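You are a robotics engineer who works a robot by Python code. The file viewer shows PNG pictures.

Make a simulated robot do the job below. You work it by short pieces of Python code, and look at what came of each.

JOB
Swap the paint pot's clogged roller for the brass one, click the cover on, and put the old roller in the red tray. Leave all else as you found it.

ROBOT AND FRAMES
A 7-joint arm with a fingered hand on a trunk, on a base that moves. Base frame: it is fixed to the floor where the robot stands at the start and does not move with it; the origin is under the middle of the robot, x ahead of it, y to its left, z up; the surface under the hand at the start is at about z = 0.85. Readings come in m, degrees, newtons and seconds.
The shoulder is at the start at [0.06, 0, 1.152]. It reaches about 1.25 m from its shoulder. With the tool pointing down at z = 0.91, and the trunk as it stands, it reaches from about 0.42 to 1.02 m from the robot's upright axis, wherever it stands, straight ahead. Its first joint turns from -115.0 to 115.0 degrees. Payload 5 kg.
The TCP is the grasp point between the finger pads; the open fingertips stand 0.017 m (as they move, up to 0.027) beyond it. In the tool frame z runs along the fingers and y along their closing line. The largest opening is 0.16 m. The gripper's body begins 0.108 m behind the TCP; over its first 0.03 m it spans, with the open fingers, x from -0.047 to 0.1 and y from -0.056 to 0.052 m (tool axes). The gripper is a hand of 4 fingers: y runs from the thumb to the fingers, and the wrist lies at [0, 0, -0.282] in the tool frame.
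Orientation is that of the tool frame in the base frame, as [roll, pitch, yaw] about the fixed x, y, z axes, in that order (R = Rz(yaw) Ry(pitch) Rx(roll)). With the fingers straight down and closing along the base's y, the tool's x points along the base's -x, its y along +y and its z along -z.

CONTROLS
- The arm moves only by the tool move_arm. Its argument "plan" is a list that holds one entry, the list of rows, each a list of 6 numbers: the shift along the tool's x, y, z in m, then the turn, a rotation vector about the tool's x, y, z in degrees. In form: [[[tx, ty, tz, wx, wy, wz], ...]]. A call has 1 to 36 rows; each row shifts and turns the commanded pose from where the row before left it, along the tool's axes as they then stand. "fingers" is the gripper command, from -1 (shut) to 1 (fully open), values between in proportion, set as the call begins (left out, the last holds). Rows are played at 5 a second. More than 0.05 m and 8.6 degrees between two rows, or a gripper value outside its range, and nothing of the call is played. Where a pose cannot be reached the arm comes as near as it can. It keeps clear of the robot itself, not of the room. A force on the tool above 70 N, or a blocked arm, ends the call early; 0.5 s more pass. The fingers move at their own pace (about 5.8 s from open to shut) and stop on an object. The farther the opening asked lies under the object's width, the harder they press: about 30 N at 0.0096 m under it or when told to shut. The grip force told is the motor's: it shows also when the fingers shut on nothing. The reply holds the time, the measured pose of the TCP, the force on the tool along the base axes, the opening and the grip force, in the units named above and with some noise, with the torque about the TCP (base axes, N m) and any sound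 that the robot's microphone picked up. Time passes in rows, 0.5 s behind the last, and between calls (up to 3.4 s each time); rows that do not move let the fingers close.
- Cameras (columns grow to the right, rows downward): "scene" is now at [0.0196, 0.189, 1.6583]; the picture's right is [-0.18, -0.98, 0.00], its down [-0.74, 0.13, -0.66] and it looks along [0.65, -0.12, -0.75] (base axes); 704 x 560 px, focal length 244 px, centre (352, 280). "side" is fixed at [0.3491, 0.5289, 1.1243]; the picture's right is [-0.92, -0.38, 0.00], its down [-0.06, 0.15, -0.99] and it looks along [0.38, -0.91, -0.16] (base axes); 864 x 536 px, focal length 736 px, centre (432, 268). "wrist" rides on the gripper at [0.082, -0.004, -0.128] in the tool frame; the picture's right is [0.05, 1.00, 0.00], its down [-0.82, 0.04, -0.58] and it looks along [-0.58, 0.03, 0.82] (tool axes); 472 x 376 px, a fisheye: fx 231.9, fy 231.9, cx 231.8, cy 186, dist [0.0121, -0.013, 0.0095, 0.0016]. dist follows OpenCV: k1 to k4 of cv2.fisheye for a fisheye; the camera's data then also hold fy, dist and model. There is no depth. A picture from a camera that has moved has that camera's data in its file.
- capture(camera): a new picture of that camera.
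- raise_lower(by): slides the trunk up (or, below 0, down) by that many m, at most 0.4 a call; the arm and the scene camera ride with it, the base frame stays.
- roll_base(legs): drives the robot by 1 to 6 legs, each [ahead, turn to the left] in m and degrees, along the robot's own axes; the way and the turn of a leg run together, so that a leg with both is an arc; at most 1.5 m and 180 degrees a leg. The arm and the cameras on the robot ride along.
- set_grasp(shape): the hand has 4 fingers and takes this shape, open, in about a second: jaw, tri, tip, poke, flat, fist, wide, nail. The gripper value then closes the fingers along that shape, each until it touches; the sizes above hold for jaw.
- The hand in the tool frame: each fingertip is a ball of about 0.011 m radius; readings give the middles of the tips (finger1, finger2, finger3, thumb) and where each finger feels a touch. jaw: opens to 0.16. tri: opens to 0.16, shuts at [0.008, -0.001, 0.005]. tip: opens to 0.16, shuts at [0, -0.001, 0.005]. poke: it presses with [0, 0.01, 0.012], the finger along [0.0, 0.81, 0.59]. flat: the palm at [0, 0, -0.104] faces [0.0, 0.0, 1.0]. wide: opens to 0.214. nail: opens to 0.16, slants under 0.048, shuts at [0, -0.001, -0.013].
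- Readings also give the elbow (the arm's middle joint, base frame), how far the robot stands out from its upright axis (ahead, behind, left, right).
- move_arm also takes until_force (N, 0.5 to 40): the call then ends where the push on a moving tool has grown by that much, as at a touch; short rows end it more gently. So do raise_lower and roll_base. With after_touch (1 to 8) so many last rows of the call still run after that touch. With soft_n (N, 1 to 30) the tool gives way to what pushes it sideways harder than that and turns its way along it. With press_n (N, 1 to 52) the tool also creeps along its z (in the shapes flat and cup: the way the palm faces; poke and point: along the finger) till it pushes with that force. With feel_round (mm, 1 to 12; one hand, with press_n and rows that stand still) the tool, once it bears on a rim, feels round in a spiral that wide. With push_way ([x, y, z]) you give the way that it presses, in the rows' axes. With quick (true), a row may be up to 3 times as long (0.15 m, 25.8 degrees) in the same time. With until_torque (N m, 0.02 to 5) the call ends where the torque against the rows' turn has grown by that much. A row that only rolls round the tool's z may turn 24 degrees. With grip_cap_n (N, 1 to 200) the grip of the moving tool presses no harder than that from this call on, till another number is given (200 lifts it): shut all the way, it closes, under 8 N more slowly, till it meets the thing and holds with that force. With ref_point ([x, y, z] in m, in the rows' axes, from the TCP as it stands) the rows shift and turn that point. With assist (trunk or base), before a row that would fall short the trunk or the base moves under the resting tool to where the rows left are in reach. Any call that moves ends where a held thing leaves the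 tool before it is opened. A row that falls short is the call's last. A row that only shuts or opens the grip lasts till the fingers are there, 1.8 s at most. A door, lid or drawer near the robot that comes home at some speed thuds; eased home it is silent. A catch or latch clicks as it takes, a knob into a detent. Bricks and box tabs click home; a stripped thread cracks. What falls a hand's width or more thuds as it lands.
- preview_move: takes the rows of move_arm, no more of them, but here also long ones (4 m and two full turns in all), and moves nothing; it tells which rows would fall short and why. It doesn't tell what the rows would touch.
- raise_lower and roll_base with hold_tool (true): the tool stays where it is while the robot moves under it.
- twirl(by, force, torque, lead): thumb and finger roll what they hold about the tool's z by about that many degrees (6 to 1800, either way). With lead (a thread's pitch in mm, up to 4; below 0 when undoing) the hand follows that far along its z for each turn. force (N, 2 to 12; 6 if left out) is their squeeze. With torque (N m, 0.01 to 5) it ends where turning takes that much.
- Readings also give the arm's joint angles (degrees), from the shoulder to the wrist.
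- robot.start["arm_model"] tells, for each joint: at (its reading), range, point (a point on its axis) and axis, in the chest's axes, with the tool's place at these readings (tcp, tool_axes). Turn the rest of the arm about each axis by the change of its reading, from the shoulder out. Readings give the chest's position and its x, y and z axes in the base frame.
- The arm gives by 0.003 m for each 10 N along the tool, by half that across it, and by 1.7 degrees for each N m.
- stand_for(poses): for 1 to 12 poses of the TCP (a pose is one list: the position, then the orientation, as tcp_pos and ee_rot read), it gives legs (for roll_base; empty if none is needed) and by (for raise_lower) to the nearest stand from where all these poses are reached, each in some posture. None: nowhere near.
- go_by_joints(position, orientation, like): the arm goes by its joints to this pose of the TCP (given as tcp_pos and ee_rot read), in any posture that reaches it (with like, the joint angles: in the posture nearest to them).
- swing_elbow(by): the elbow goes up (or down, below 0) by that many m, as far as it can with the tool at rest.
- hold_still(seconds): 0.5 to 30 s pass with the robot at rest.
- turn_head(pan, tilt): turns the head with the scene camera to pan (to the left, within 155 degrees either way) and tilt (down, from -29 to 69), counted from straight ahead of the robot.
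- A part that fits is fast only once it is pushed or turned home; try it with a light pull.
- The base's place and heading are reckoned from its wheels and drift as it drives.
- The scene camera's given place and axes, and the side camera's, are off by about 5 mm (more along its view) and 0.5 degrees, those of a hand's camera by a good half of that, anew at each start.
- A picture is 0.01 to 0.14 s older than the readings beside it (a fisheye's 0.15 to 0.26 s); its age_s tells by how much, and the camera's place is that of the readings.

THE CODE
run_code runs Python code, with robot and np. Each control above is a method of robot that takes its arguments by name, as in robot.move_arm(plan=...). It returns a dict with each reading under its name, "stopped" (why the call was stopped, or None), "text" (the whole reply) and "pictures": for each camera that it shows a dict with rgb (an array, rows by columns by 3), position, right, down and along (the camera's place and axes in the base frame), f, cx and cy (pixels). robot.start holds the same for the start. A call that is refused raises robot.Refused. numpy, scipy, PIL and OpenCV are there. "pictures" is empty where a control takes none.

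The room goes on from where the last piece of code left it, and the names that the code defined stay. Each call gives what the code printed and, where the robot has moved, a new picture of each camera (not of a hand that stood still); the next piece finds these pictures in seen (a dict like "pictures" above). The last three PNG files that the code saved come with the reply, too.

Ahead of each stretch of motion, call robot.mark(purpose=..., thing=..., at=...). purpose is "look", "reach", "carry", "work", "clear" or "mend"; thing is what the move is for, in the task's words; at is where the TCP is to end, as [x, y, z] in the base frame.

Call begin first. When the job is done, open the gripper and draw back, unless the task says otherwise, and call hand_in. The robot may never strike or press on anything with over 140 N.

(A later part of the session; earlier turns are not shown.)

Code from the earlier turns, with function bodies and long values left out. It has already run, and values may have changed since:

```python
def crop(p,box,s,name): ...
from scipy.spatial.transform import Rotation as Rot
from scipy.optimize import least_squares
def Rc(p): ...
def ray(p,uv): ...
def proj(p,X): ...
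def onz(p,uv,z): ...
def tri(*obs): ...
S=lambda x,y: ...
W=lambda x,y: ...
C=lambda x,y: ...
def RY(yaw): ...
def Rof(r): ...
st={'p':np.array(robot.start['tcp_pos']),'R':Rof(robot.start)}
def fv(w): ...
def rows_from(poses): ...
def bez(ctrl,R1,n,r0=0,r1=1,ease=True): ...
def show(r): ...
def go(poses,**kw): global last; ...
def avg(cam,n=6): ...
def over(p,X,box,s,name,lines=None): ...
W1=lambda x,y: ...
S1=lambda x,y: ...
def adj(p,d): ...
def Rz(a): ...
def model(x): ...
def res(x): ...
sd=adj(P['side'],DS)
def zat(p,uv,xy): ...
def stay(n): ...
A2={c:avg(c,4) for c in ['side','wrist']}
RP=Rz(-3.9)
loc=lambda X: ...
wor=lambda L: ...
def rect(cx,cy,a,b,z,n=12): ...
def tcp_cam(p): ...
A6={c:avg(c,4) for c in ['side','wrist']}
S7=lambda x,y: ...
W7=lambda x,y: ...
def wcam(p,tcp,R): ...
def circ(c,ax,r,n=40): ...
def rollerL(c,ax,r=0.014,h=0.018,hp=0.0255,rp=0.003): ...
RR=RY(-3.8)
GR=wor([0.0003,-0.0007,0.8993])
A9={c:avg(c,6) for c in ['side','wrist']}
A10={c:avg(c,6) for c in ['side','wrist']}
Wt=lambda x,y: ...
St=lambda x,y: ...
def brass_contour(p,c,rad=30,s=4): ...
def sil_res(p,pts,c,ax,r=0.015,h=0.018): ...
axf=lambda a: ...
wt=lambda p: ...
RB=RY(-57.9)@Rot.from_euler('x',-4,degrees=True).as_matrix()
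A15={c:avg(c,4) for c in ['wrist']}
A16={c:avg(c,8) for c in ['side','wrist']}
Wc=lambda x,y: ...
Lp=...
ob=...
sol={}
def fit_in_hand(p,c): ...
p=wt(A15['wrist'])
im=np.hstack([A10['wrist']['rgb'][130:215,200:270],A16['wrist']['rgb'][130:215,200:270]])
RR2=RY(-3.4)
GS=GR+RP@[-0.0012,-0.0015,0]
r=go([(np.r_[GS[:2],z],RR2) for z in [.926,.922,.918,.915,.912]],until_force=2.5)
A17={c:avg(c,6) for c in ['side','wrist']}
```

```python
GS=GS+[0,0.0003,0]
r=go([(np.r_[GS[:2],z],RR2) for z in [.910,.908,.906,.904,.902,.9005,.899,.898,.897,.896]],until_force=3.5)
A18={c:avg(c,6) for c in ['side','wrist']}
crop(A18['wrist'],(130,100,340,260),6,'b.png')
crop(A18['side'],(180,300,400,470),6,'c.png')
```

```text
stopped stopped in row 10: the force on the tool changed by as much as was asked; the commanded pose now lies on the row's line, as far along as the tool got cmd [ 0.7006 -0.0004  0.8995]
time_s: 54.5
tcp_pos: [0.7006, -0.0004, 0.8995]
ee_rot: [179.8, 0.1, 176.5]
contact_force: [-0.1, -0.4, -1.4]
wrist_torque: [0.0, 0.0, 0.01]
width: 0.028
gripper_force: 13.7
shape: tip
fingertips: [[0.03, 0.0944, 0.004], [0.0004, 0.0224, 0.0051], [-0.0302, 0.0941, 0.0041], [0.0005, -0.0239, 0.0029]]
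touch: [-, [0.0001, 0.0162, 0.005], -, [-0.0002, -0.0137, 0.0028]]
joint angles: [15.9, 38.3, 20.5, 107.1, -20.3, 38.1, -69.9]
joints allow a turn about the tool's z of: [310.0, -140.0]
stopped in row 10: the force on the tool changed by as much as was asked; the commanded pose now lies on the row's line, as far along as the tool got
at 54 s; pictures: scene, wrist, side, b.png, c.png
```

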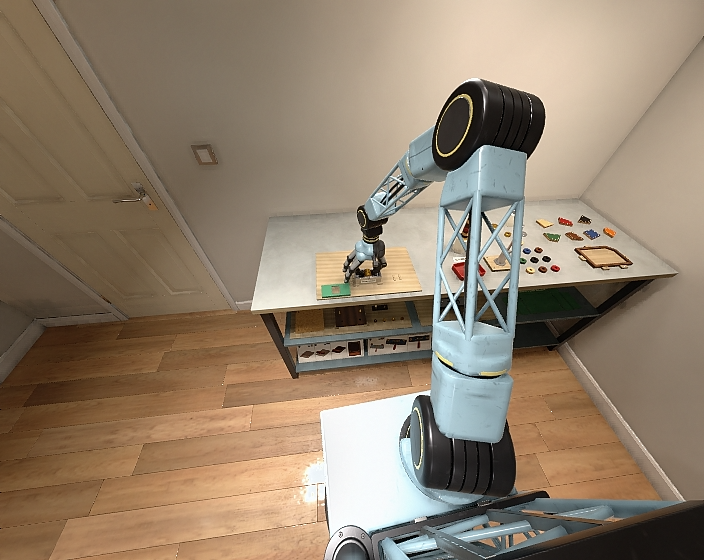

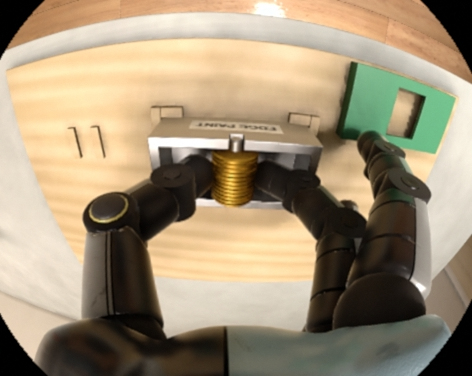

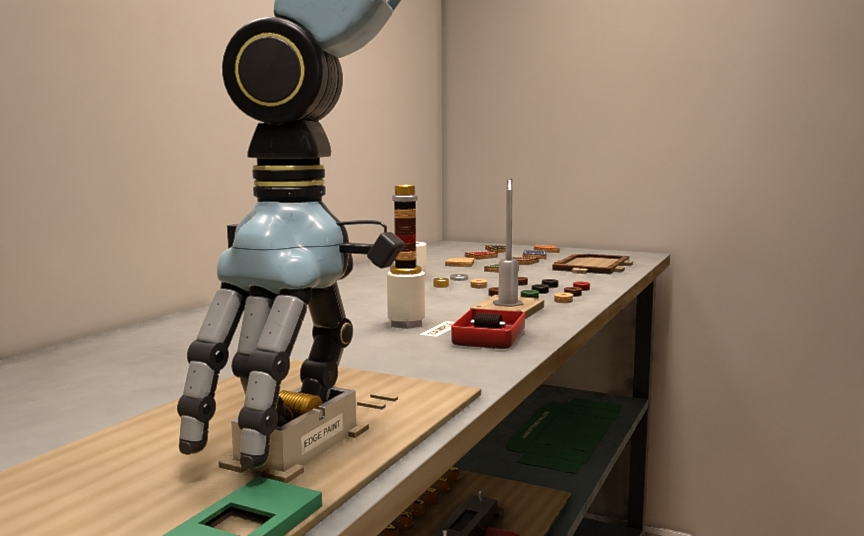

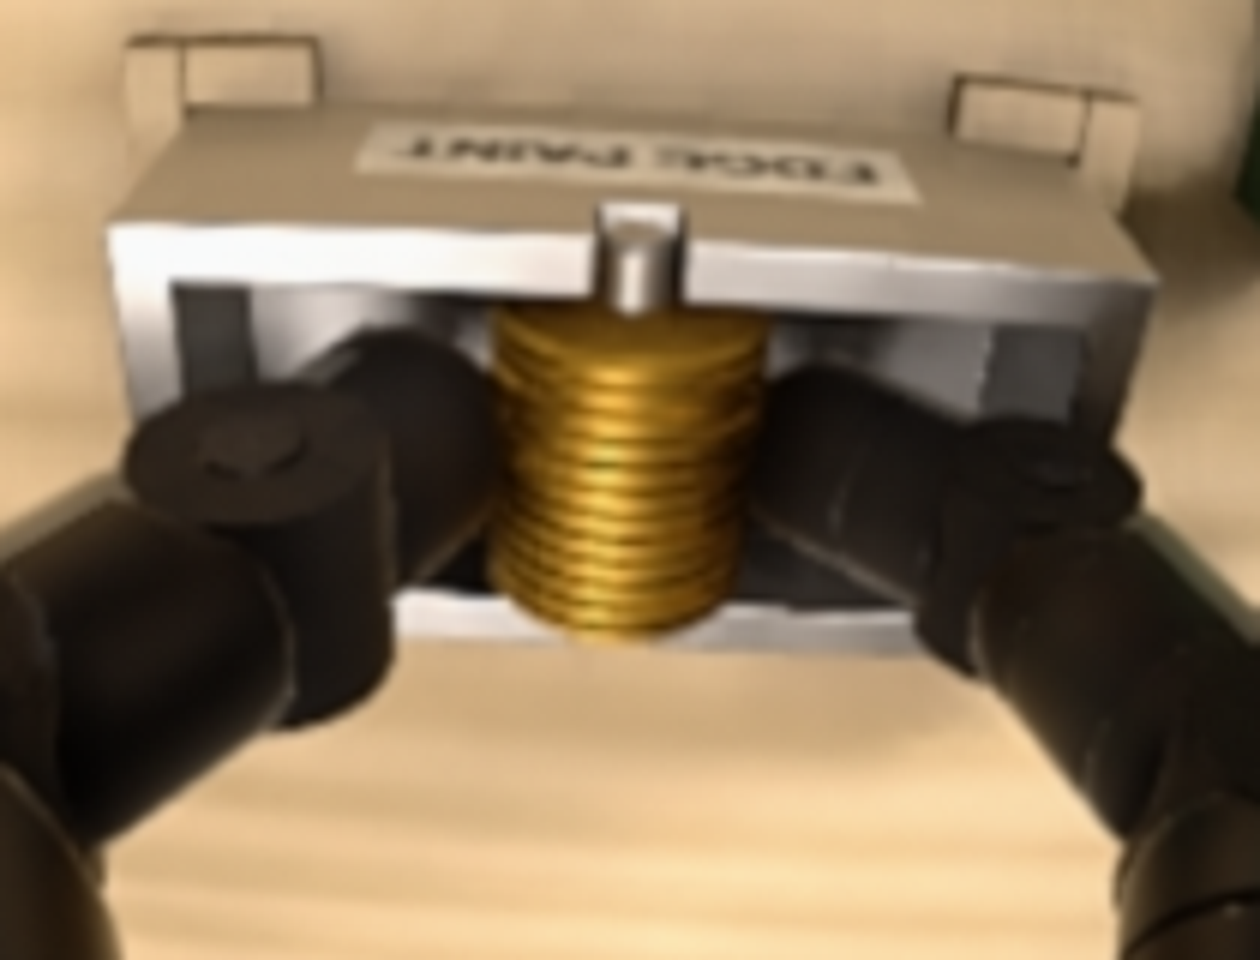

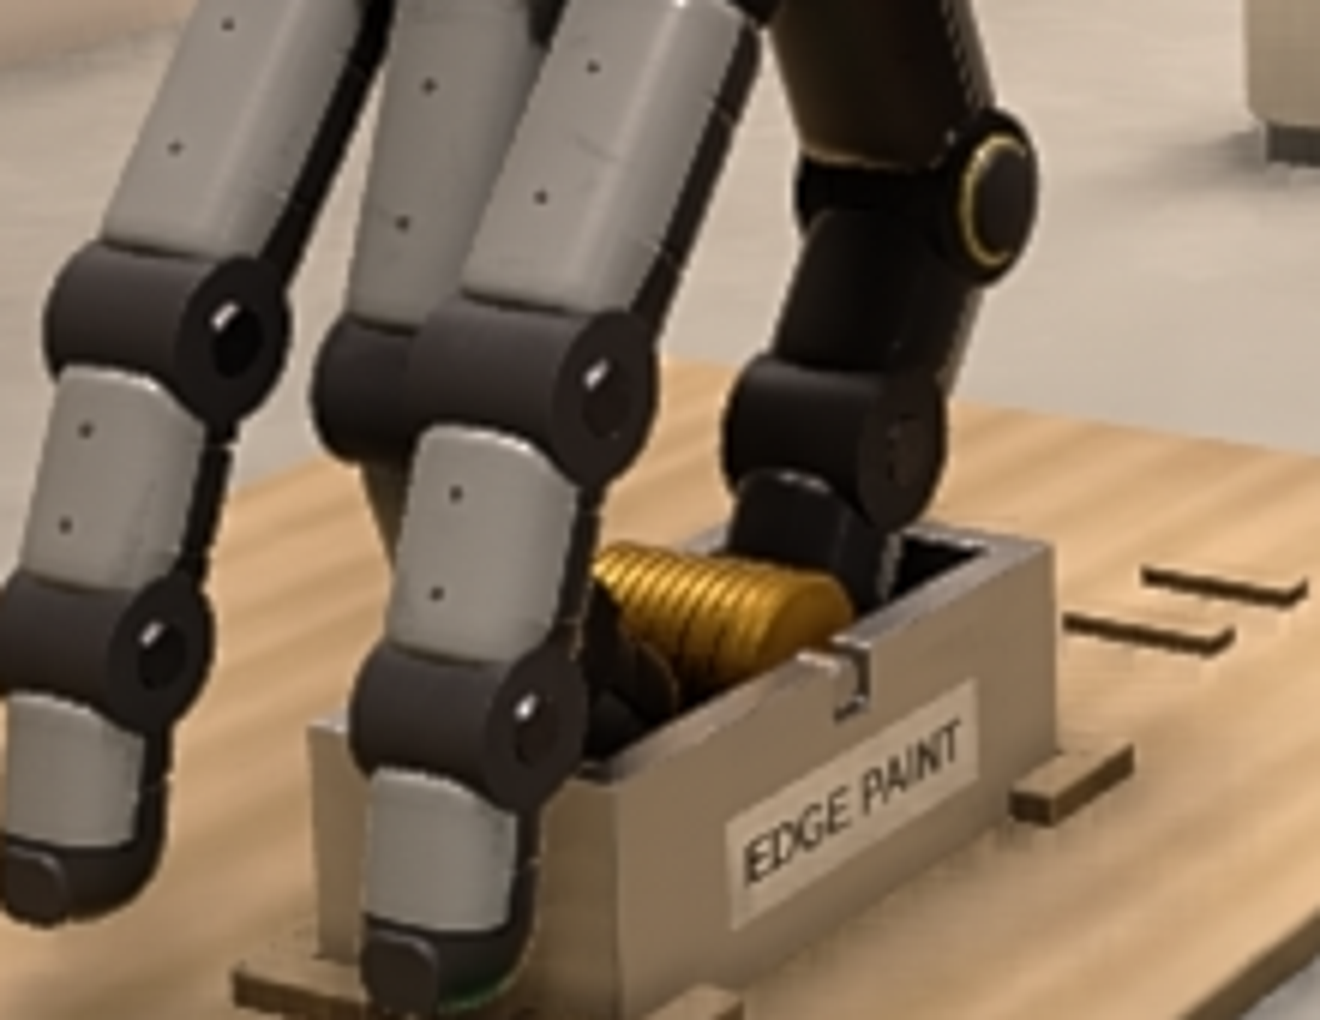

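```python
st['p']=np.array([0.7006,-0.0008,0.8993]);st['R']=Rot.from_euler('xyz',[179.83,0.1,176.52],degrees=True).as_matrix()
p0=st['p'].copy();Rk=st['R'].copy()
robot.mark(purpose='clear',thing='brass roller',at=(p0+[0,0,0.052]).tolist())
r=go(stay(2),fingers=fv(0.035))
r=go([(p0+[0,0,z],Rk) for z in [.004,.013,.027,.042,.052]])
A19={c:avg(c,6) for c in ['side','wrist']}
crop(A19['wrist'],(130,80,340,240),6,'b.png')
crop(A19['side'],(180,300,400,490),6,'c.png')
W6=lambda x,y:(130+x/4,40+y/4);S6=lambda x,y:(130+x/5,360+y/5)
w6=wcam(A6['wrist'],[0.6611,0.1296,0.9535],tcp_cam(A6['wrist'])[1])
print(tri((w6,W6(271,525)),(sd,S6(958,659))),tri((w6,W6(498,531)),(sd,S6(637,578))))
Q=np.array([loc(onz(w6,W6(*q),0.871)) for q in [(265,62),(271,525),(498,531),(544,76)]]);print(Q,Q.mean(0))
```

```text
stopped None cmd [ 0.7006 -0.0008  0.8993]
time_s: 56.0
tcp_pos: [0.6993, -0.0005, 0.8993]
ee_rot: [179.8, 0.1, 176.5]
contact_force: [-0.6, -0.4, -0.1]
mean force: [0.31, 0.03, 0.12]
wrist_torque: [0.01, 0.01, 0.01]
width: 0.0359
gripper_force: 0.0
shape: tip
fingertips: [[0.0302, 0.1193, -0.0102], [-0.0006, 0.0271, 0.0061], [-0.0303, 0.1192, -0.0106], [0.0006, -0.0302, 0.0037]]
joint angles: [15.9, 38.3, 20.5, 107.3, -20.3, 37.9, -69.9]
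joints allow a turn about the tool's z of: [310.0, -140.0]
stopped None cmd [ 0.7006 -0.0008  0.9513]
time_s: 57.5
tcp_pos: [0.7015, -0.0022, 0.9512]
ee_rot: [179.8, 0.1, 176.5]
contact_force: [0.6, -0.7, 0.0]
wrist_torque: [0.01, 0.02, 0.03]
width: 0.036
gripper_force: 0.1
shape: tip
fingertips: [[0.0305, 0.1255, -0.0144], [-0.0006, 0.0271, 0.0061], [-0.0298, 0.1247, -0.0137], [0.0006, -0.0302, 0.0037]]
joint angles: [17.4, 34.2, 22.5, 106.4, -18.2, 42.8, -71.6]
joints allow a turn about the tool's z of: [310.0, -140.0]
(array([0.6246, 0.0848, 0.8718]), array([0.0014, 0.0014])) (array([0.6848, 0.0818, 0.872 ]), array([0.0007, 0.0007]))
[[-0.0833  0.1966  0.871 ]
 [-0.0824  0.077   0.871 ]
 [-0.0213  0.0788  0.871 ]
 [-0.0227  0.1968  0.871 ]] [-0.0524  0.1373  0.871 ]
at 58 s; pictures: scene, wrist, side, b.png, c.png
```

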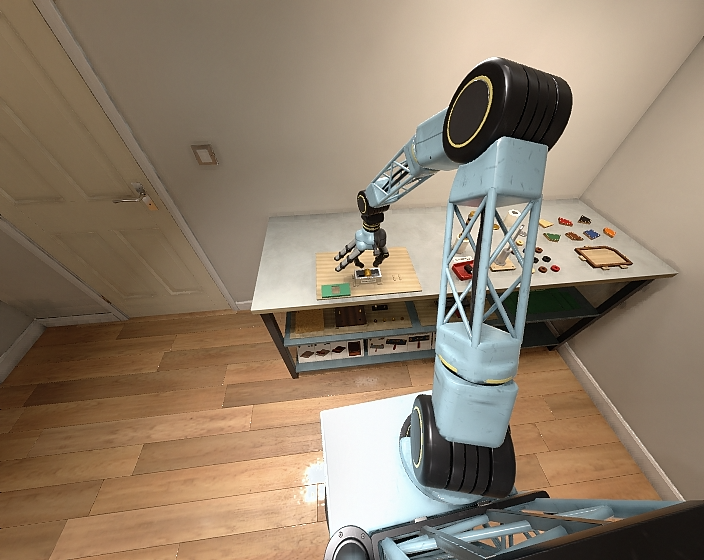

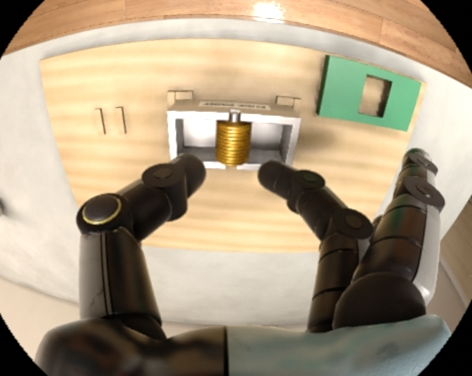

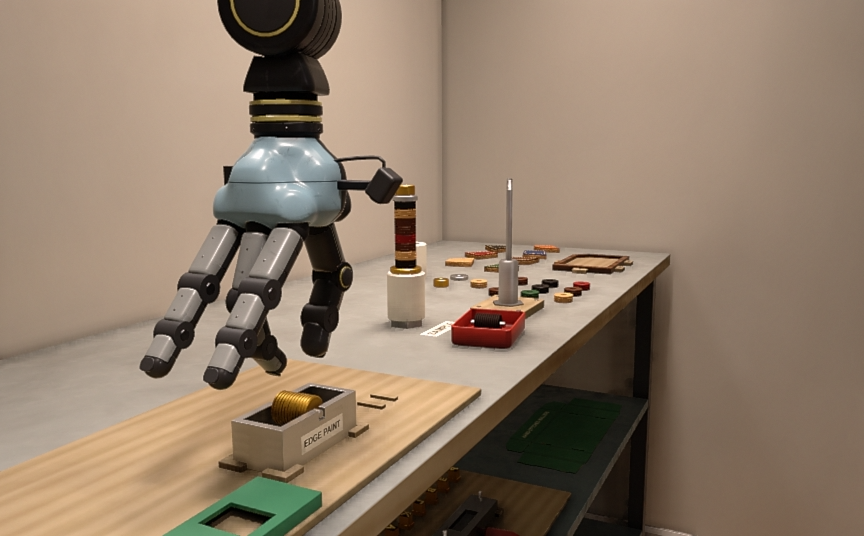

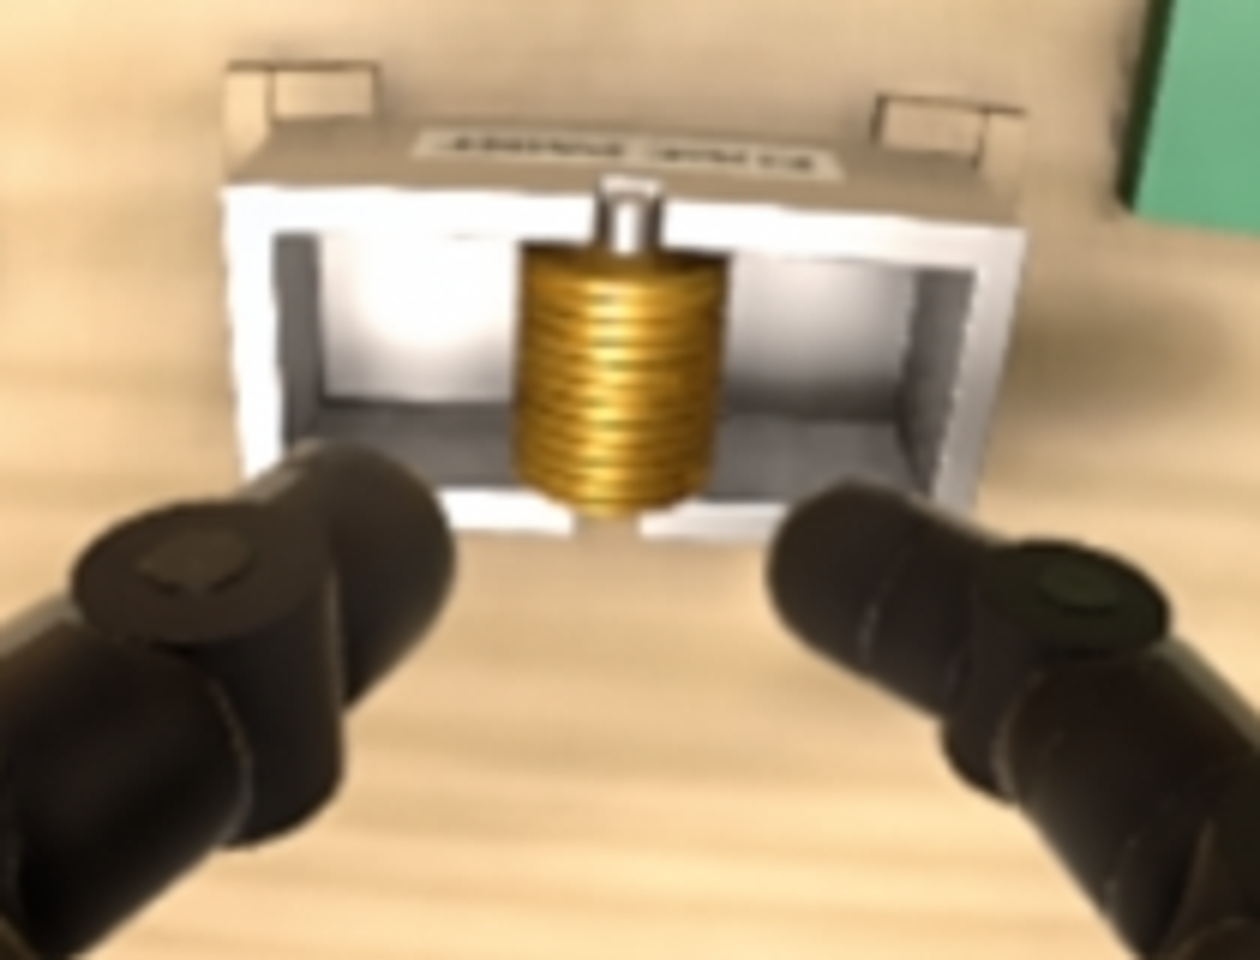

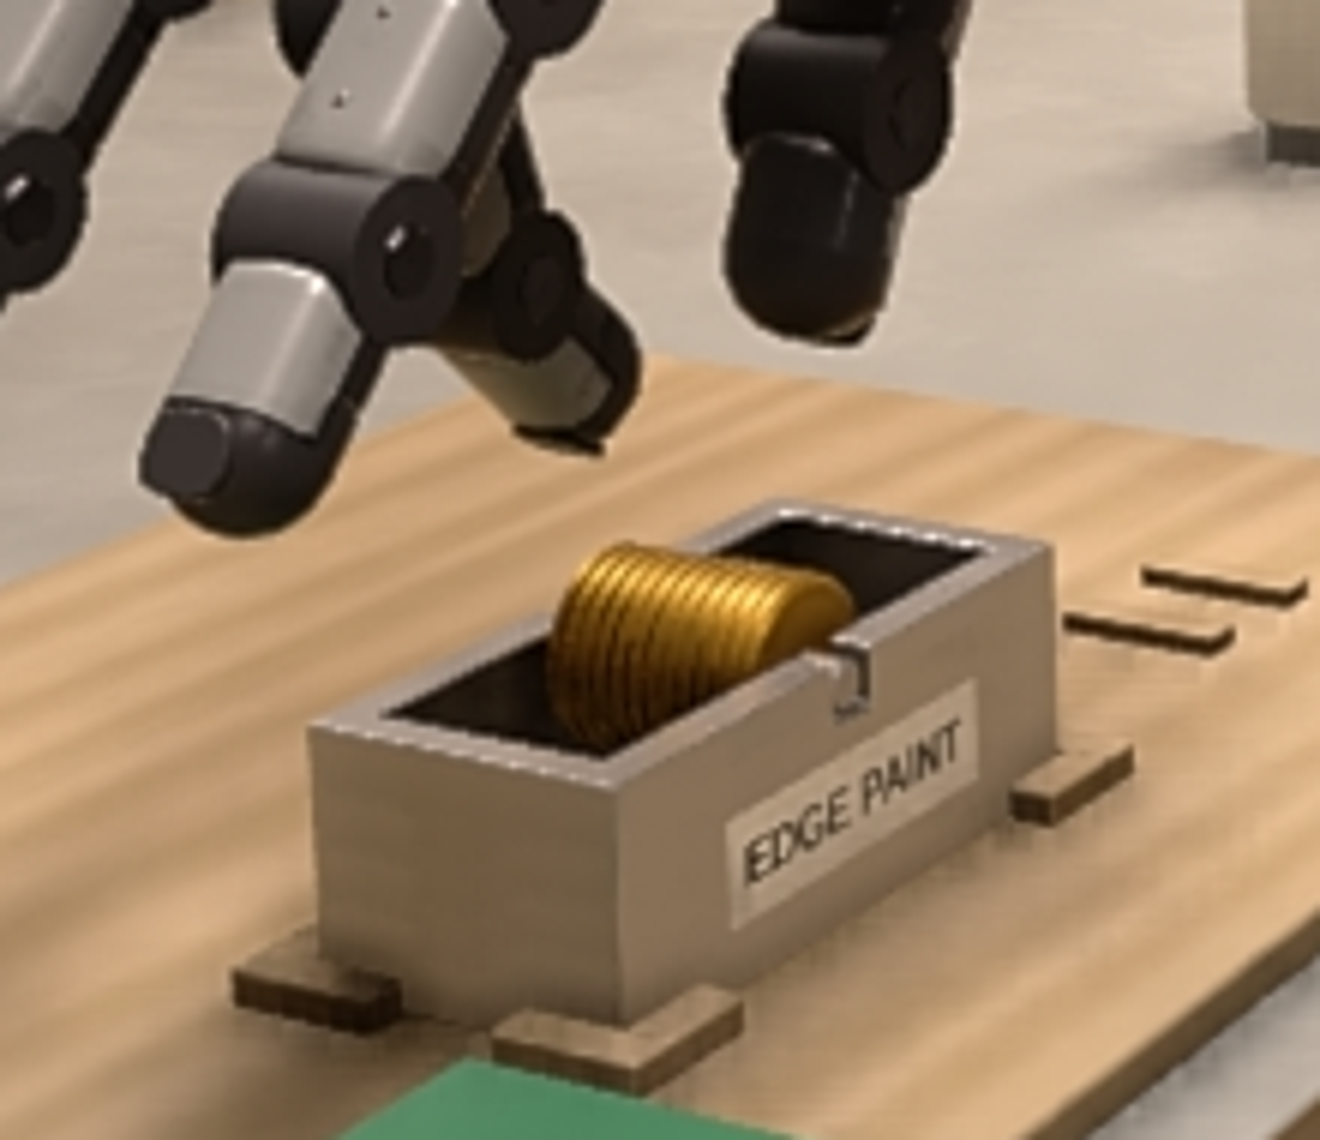

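```python
Rx=lambda a:Rot.from_euler('x',a,degrees=True).as_matrix()
RC2=RY(-93.4)@Rx(-3);GC=wor([-0.0527,0.1373,0.8763])
robot.mark(purpose='reach',thing='paint pot cover',at=GC.tolist())
r=robot.set_grasp(shape='jaw')
ps=bez([wor([-0.02,0.05,0.965]),GC+[0,0,0.09],GC+[0,0,0.022]],RC2,17,0,0.85)
r=go(ps,fingers=fv(0.074))
A20={c:avg(c,6) for c in ['side','wrist']}
from scipy.ndimage import map_coordinates
CA,CB,WA,WB=0.0298,0.0582,0.0207,0.0164
def green(p):
    im=p['rgb'].astype(float);return (im[...,1]-im[...,0])/(im.sum(2)/3+25)
def cover_edges(which):
    E=[]
    def seg(a,b,n,N=14):
        for t in np.linspace(.08,.92,N): E.append((np.array(a)*(1-t)+np.array(b)*t,np.array(b)-np.array(a),np.array(n,float)))
    seg([-CA,-CB,0],[-CA,-0.018,0],[-1,0,0]);seg([-CA,0.02,0],[-CA,CB,0],[-1,0,0])
    seg([CA,-CB,0],[CA,-0.04,0],[1,0,0],8);seg([CA,0.042,0],[CA,CB,0],[1,0,0],8)
    seg([-CA,-CB,0],[CA,-CB,0],[0,-1,0]);seg([-CA,CB,-.011],[CA,CB,-.011],[0,1,0])
    return E
def fit_cover(p,c,R,fixtilt=None):
    g=green(p);E=cover_edges(0);Lc=np.array([e[0] for e in E]);T=np.array([e[1] for e in E]);N=np.array([e[2] for e in E]);c=np.array(c,float);R0_=R.copy();x=np.r_[c,0,0,0]
    for it,rad in enumerate([7,4,3]):
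        R=Rot.from_rotvec(x[3:]).as_matrix()@R0_;X=Lc@R.T+x[:3];uv=proj(p,X);t=proj(p,X+1e-3*T@R.T)-uv;n=np.c_[-t[:,1],t[:,0]];n/=np.linalg.norm(n,axis=1)[:,None]
        n*=np.sign(((proj(p,X+1e-3*N@R.T)-uv)*n).sum(1))[:,None]
        s=np.arange(-rad,rad+.01,.1);tg=[]
        for a,b in zip(uv,n):
            q=a+s[:,None]*b-0.5;v=map_coordinates(g,[q[:,1],q[:,0]],order=3);d=np.maximum(-np.gradient(v),0);k=d.argmax();m=abs(s-s[k])<1.5
            tg.append(a+b*(s[m]*d[m]).sum()/(d[m].sum()+1e-9))
        tg=np.array(tg)
        f=least_squares(lambda x:np.r_[((proj(p,Lc@(Rot.from_rotvec(x[3:]).as_matrix()@R0_).T+x[:3])-tg)*n).sum(1),x[3:5]*(1e4 if fixtilt else 0)],x,x_scale='jac',loss='soft_l1',f_scale=.3);x=f.x
    R=Rot.from_rotvec(x[3:]).as_matrix()@R0_
    return x[:3],R,Rot.from_matrix(R).as_euler('xyz',degrees=True),np.std(f.fun)
w20=wcam(A20['wrist'],st['p'],st['R'])
for ft in (0,1):
    c,R,e,s=fit_cover(w20,wor([-0.0524,0.1373,0.8715]),Rz(-3.4),ft);print(loc(c),e,s)
RC0=Rot.from_euler('xyz',[-179.8,0.3,86.4],degrees=True).as_matrix()
w2=wcam(A2['wrist'],[0.6995,-0.0005,0.9037],RC0)
for ft in (0,1):
    c,R,e,s=fit_cover(w2,wor([0,0,0.904]),Rz(-3.9),ft);print('ref',loc(c),e,s)
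crop(A20['wrist'],(130,60,340,300),5,'a.png')
```

```text
stopped None cmd [0.6572 0.1411 0.8983]
time_s: 62.3
tcp_pos: [0.6558, 0.1418, 0.8977]
ee_rot: [177.2, 0.3, 86.7]
contact_force: [-0.4, -0.3, 0.5]
wrist_torque: [0.0, 0.01, 0.03]
width: 0.0746
gripper_force: 0.1
shape: jaw
fingertips: [[0.0301, 0.0468, 0.0068], [0.0005, 0.0468, 0.0069], [-0.0306, 0.0473, 0.0066], [0.0008, -0.0505, 0.0035]]
joint angles: [-14.5, 33.9, -0.9, 113.3, -1.2, 30.3, 18.1]
joints allow a turn about the tool's z of: [210.0, -240.0]
[-0.0519  0.1389  0.874 ] [ 1.4409 -1.5328 -3.2691] 0.18505991656419254
[-0.0518  0.1389  0.8732] [ 0.0001 -0.     -3.2391] 0.4748259493800799
ref [ 0.0002 -0.0003  0.9051] [ 1.0509 -0.0564 -3.6588] 0.24395647129304043
ref [ 0.0001 -0.0004  0.9042] [ 0.0001 -0.     -3.5922] 0.4710307646489131
at 62 s; pictures: scene, wrist, side, a.png
```

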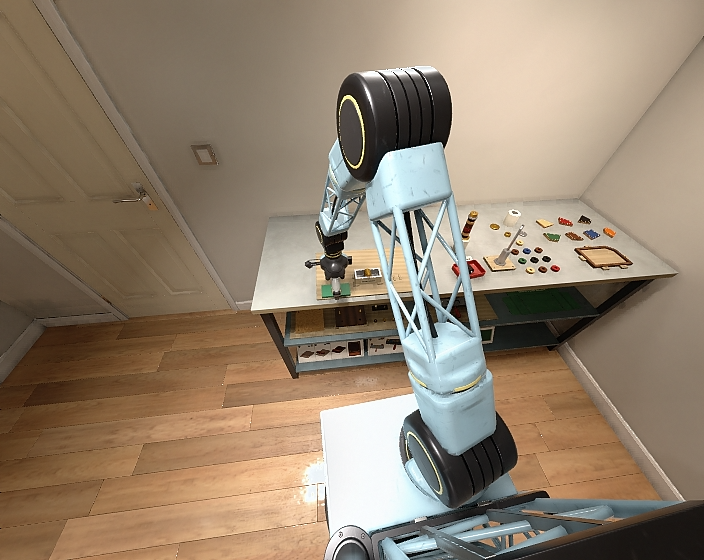

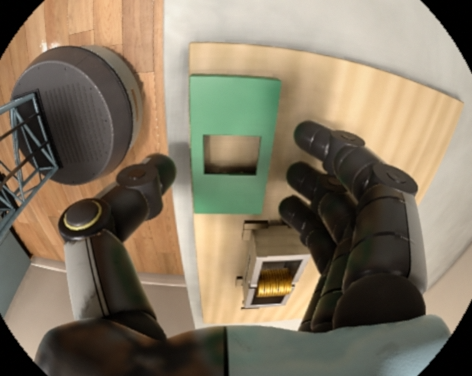

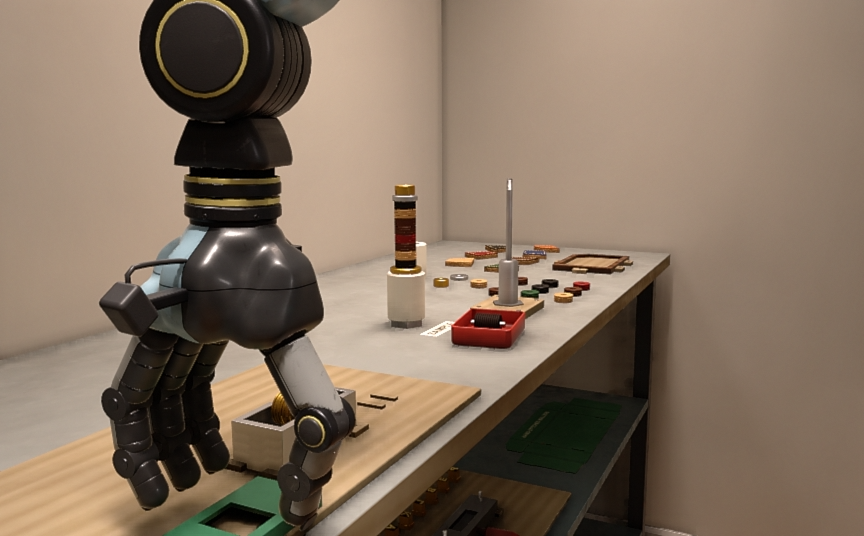

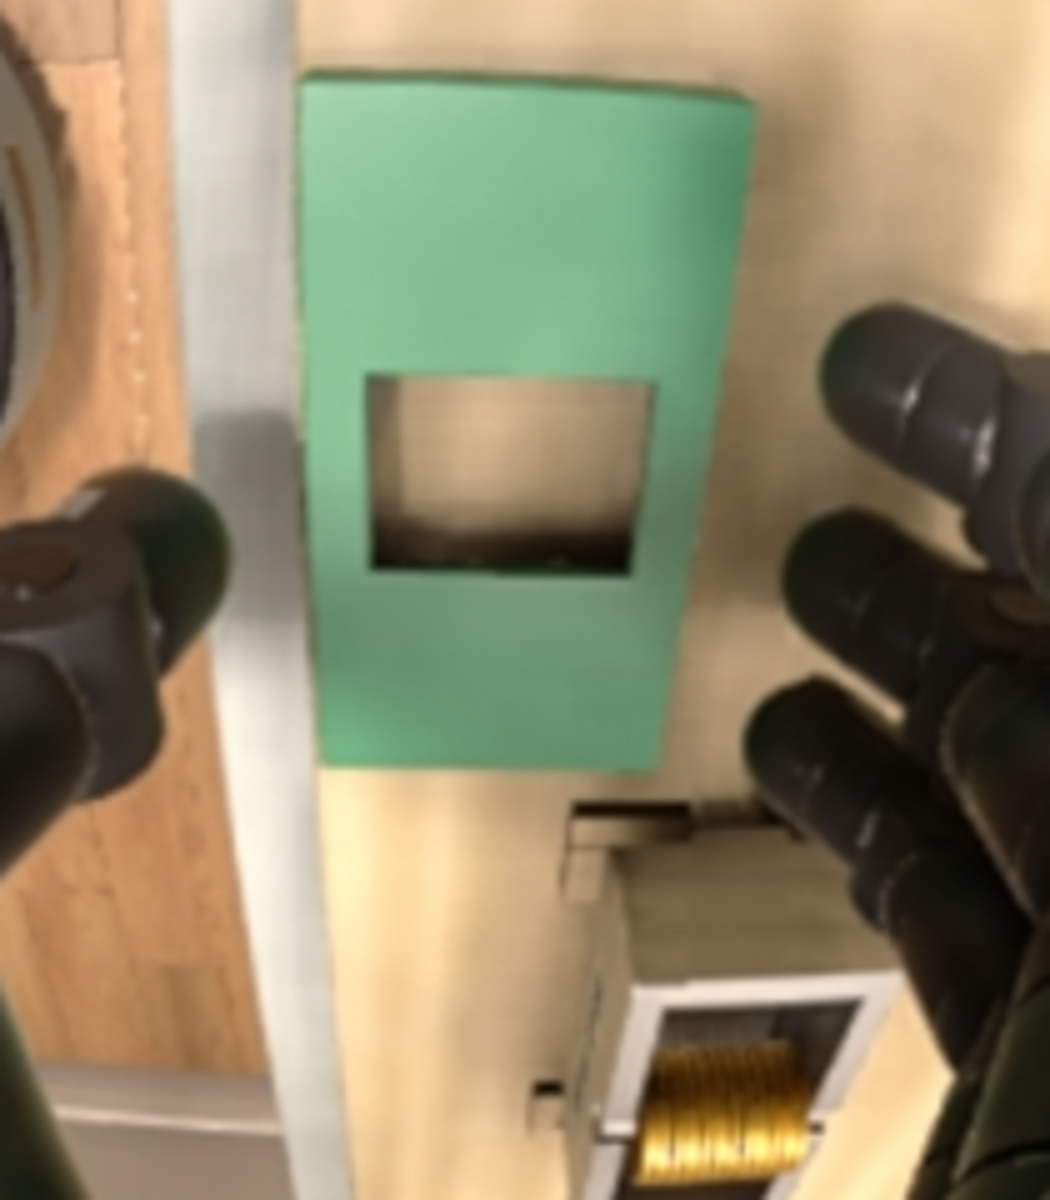

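```python
GC=wor([-0.0529,0.1384,0.8763])
r=go([(np.r_[GC[:2],z],RC2) for z in [.894,.889,.884,.880,.878,.8768,.8758,.8748,.874]],until_force=2.5,fingers=fv(0.068))
zc=r['tcp_pos'][2]
A21={c:avg(c,4) for c in ['side','wrist']}
r=go(stay(3),fingers=-1,grip_cap_n=24)
A22={c:avg(c,6) for c in ['side','wrist']}
print(tcp_cam(A21['wrist'])[0],tcp_cam(A22['wrist'])[0])
for A in (A21,A22):
    wc=wcam(A['wrist'],GC,Rof(r))
    for ft in (0,1):
        c,R,e,s=fit_cover(wc,wor([-0.052,0.139,0.872]),Rz(-3.4),ft);print(c-GC,e,s)
crop(A22['wrist'],(130,60,340,300),5,'a.png')
crop(A22['side'],(100,400,370,536),5,'b.png')
```

```text
stopped stopped in row 9: the force on the tool changed by as much as was asked; the commanded pose now lies on the row's line, as far along as the tool got cmd [0.6581 0.1425 0.8762]
time_s: 64.6
tcp_pos: [0.6581, 0.1425, 0.8762]
ee_rot: [177.2, 0.2, 86.7]
contact_force: [0.1, -0.1, 1.3]
wrist_torque: [0.01, -0.01, -0.05]
width: 0.0678
gripper_force: 0.0
shape: jaw
fingertips: [[0.0302, 0.0452, 0.0055], [-0.0006, 0.0449, 0.0075], [-0.0297, 0.0451, 0.0064], [0.0005, -0.0473, 0.0042]]
touch: [[0.0355, 0.046, 0.0189], -, -, -]
joint angles: [-14.6, 35.9, -0.9, 113.3, -1.1, 28.1, 18.3]
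joints allow a turn about the tool's z of: [210.0, -240.0]
stopped in row 9: the force on the tool changed by as much as was asked; the commanded pose now lies on the row's line, as far along as the tool got
stopped None cmd [0.6581 0.1425 0.8762]
time_s: 66.1
tcp_pos: [0.6578, 0.1427, 0.8763]
ee_rot: [177.1, 0.3, 86.6]
contact_force: [-0.2, -0.2, -0.2]
mean force: [0.34, -0.06, 1.07]
wrist_torque: [-0.01, 0.01, 0.01]
width: 0.0539
gripper_force: 24.4
shape: jaw
fingertips: [[0.0296, 0.037, 0.0057], [0.0007, 0.0383, 0.006], [-0.0295, 0.0384, 0.0063], [0.0, -0.04, 0.0044]]
touch: [[0.0298, 0.0296, 0.0067], [0.0001, 0.03, 0.0059], [-0.0291, 0.0301, 0.0056], [0.0003, -0.0297, 0.004]]
joint angles: [-14.6, 35.8, -0.9, 113.5, -1.1, 28.0, 18.3]
joints allow a turn about the tool's z of: [210.0, -240.0]
[0.6571 0.1414 0.8757] [0.6559 0.1415 0.8756]
[ 0.0001 -0.0002 -0.0029] [ 0.9285 -2.4019 -3.2212] 0.19935225188528935
[ 0.0003 -0.0001 -0.0031] [ 0.0001 -0.     -3.2469] 0.4745233376497498
[ 0.0003 -0.0004 -0.0027] [ 1.0145 -1.6673 -3.4537] 0.21605916374875497
[ 0.0004 -0.0003 -0.0031] [ 0.0001 -0.     -3.4546] 0.4913432627096201
at 66 s; pictures: scene, wrist, side, a.png, b.png
```

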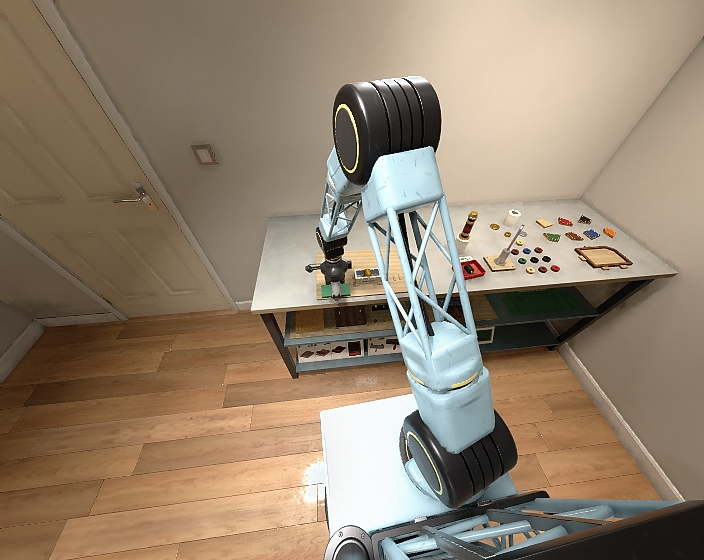

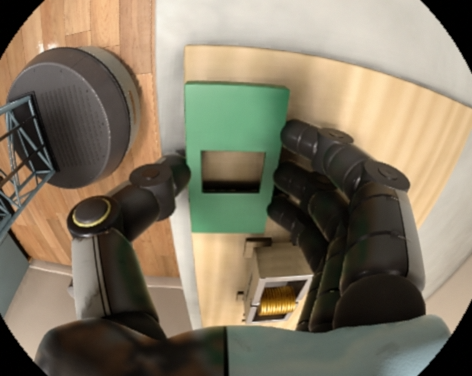

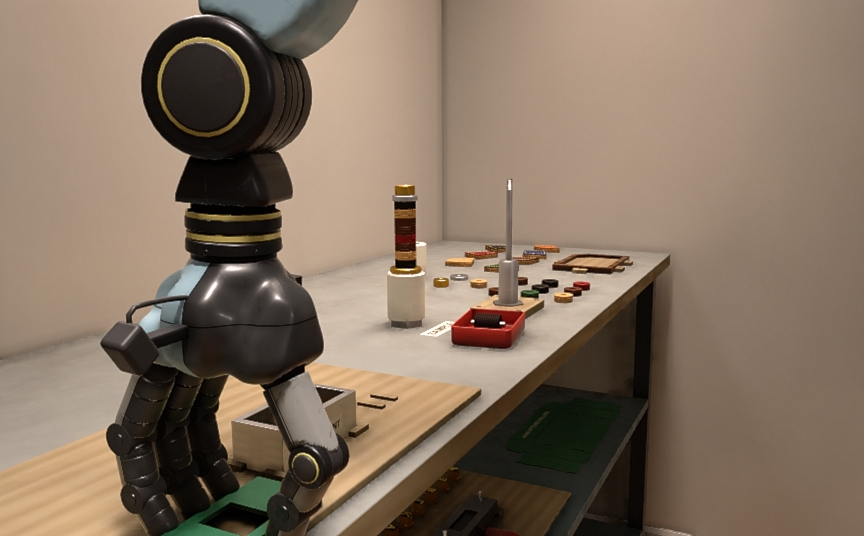

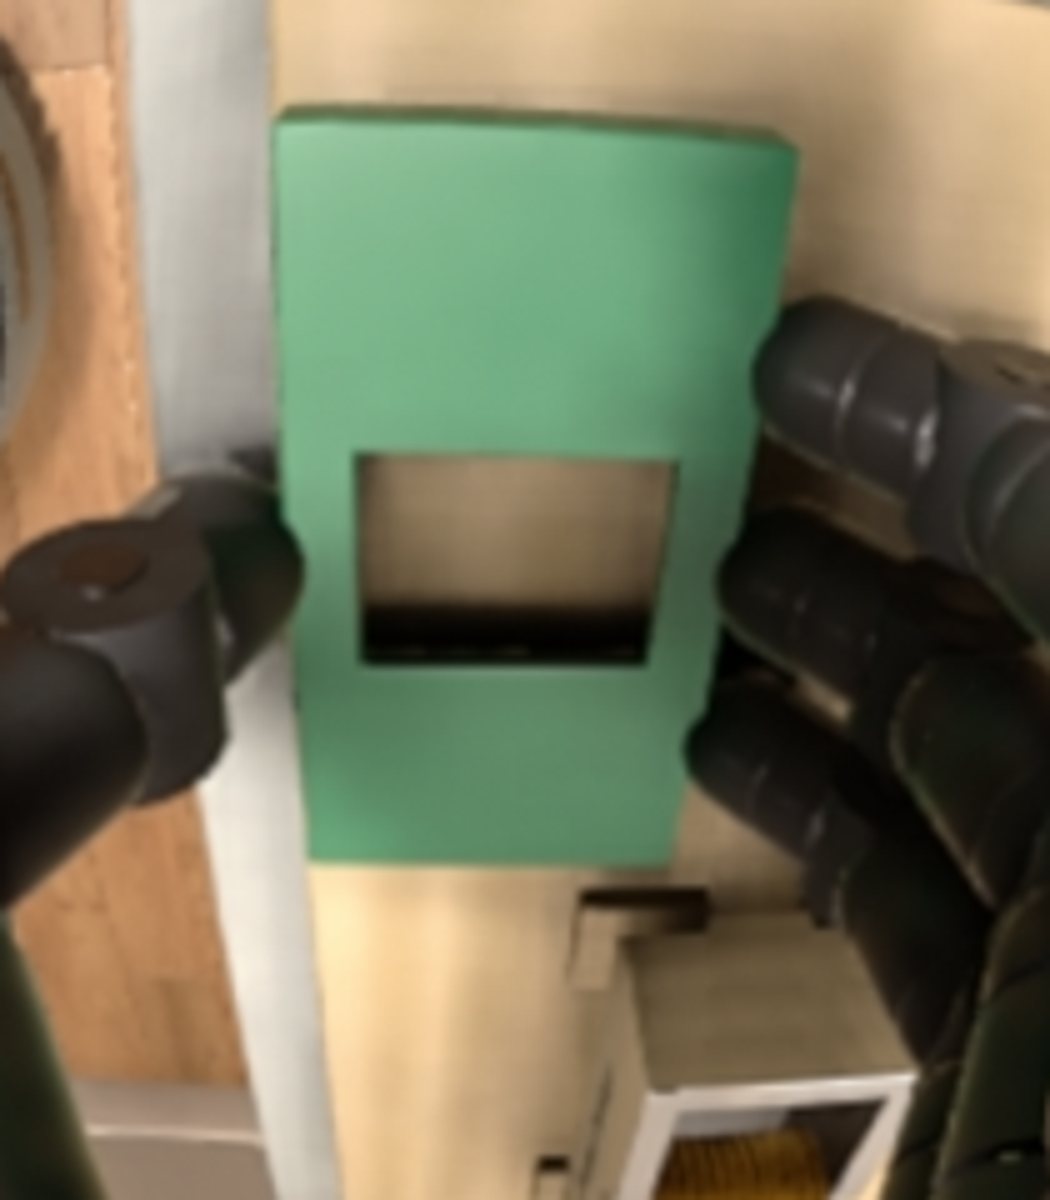

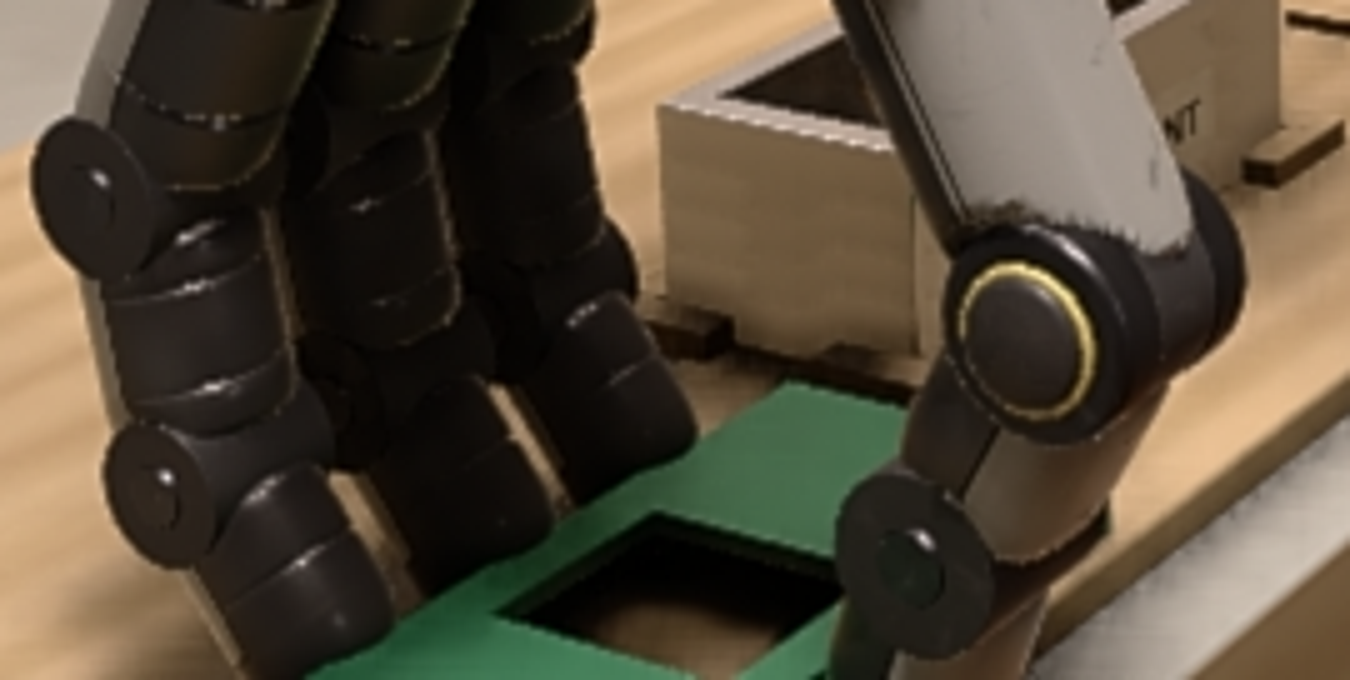

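```python
st['p']=np.array([0.6572,0.1421,0.876]);st['R']=Rot.from_euler('xyz',[177.15,0.27,86.65],degrees=True).as_matrix()
RC3=Rz(-0.15)@st['R'];GP=np.array([0.7001,0.0004,0.9073])
robot.mark(purpose='carry',thing='paint pot cover',at=GP.tolist())
p0=st['p'].copy();sv=dict(st)
ps=[(p0+[0,0,z],st['R']) for z in [.004,.013,.026]]
st['p']=ps[-1][0]
ps+=bez([p0+[0,0,0.085],GP+[-0.008,0.03,0.058],GP+[0,0,0.025]],RC3,12)
st.update(sv);print(np.array([loc(p) for p,_ in ps]))
r=go(ps)
A23={c:avg(c,8) for c in ['side','wrist']}
print(tcp_cam(A23['wrist'])[0])
wc=wcam(A23['wrist'],st['p'],Rof(r))
for ft in (0,1):
    c,R,e,s=fit_cover(wc,st['p']+[0,0,-.003],Rz(-3.6),ft);print(c-st['p'],e,s)
crop(A23['side'],(180,320,400,490),6,'a.png')
crop(A23['wrist'],(130,60,340,280),5,'b.png')
```

```text
[[-0.0527  0.1383  0.88  ]
 [-0.0527  0.1383  0.889 ]
 [-0.0527  0.1383  0.902 ]
 [-0.0525  0.1378  0.9089]
 [-0.0513  0.1346  0.9195]
 [-0.0481  0.1265  0.9312]
 [-0.0431  0.1134  0.9411]
 [-0.0367  0.0969  0.948 ]
 [-0.0297  0.0787  0.9518]
 [-0.0226  0.0602  0.9529]
 [-0.0159  0.0425  0.9514]
 [-0.01    0.0266  0.9478]
 [-0.0052  0.0138  0.9426]
 [-0.002   0.0047  0.9369]
 [-0.0003 -0.0001  0.9323]]
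stopped None cmd [0.7001 0.0004 0.9323]
time_s: 69.6
tcp_pos: [0.6989, -0.0011, 0.9312]
ee_rot: [177.1, 0.3, 86.6]
contact_force: [0.2, 0.2, -0.1]
wrist_torque: [-0.03, 0.0, -0.03]
width: 0.0539
gripper_force: 23.8
shape: jaw
fingertips: [[0.0296, 0.037, 0.0057], [0.0007, 0.0383, 0.006], [-0.0295, 0.0384, 0.0063], [0.0, -0.04, 0.0044]]
touch: [[0.0302, 0.0296, 0.0066], [-0.0002, 0.0291, 0.0057], [-0.0307, 0.0299, 0.0059], [-0.0001, -0.0299, 0.0039]]
joint angles: [-0.5, 32.7, -0.5, 109.2, -0.1, 35.1, 3.6]
joints allow a turn about the tool's z of: [220.0, -230.0]
[ 0.6976 -0.0012  0.9304]
[ 0.0004 -0.0007 -0.0033] [ 1.339  -0.1398 -3.5108] 0.2538002844058686
[ 0.0003 -0.0008 -0.0045] [ 0.0001 -0.     -3.4439] 0.5648312105838214
at 70 s; pictures: scene, wrist, side, a.png, b.png
```

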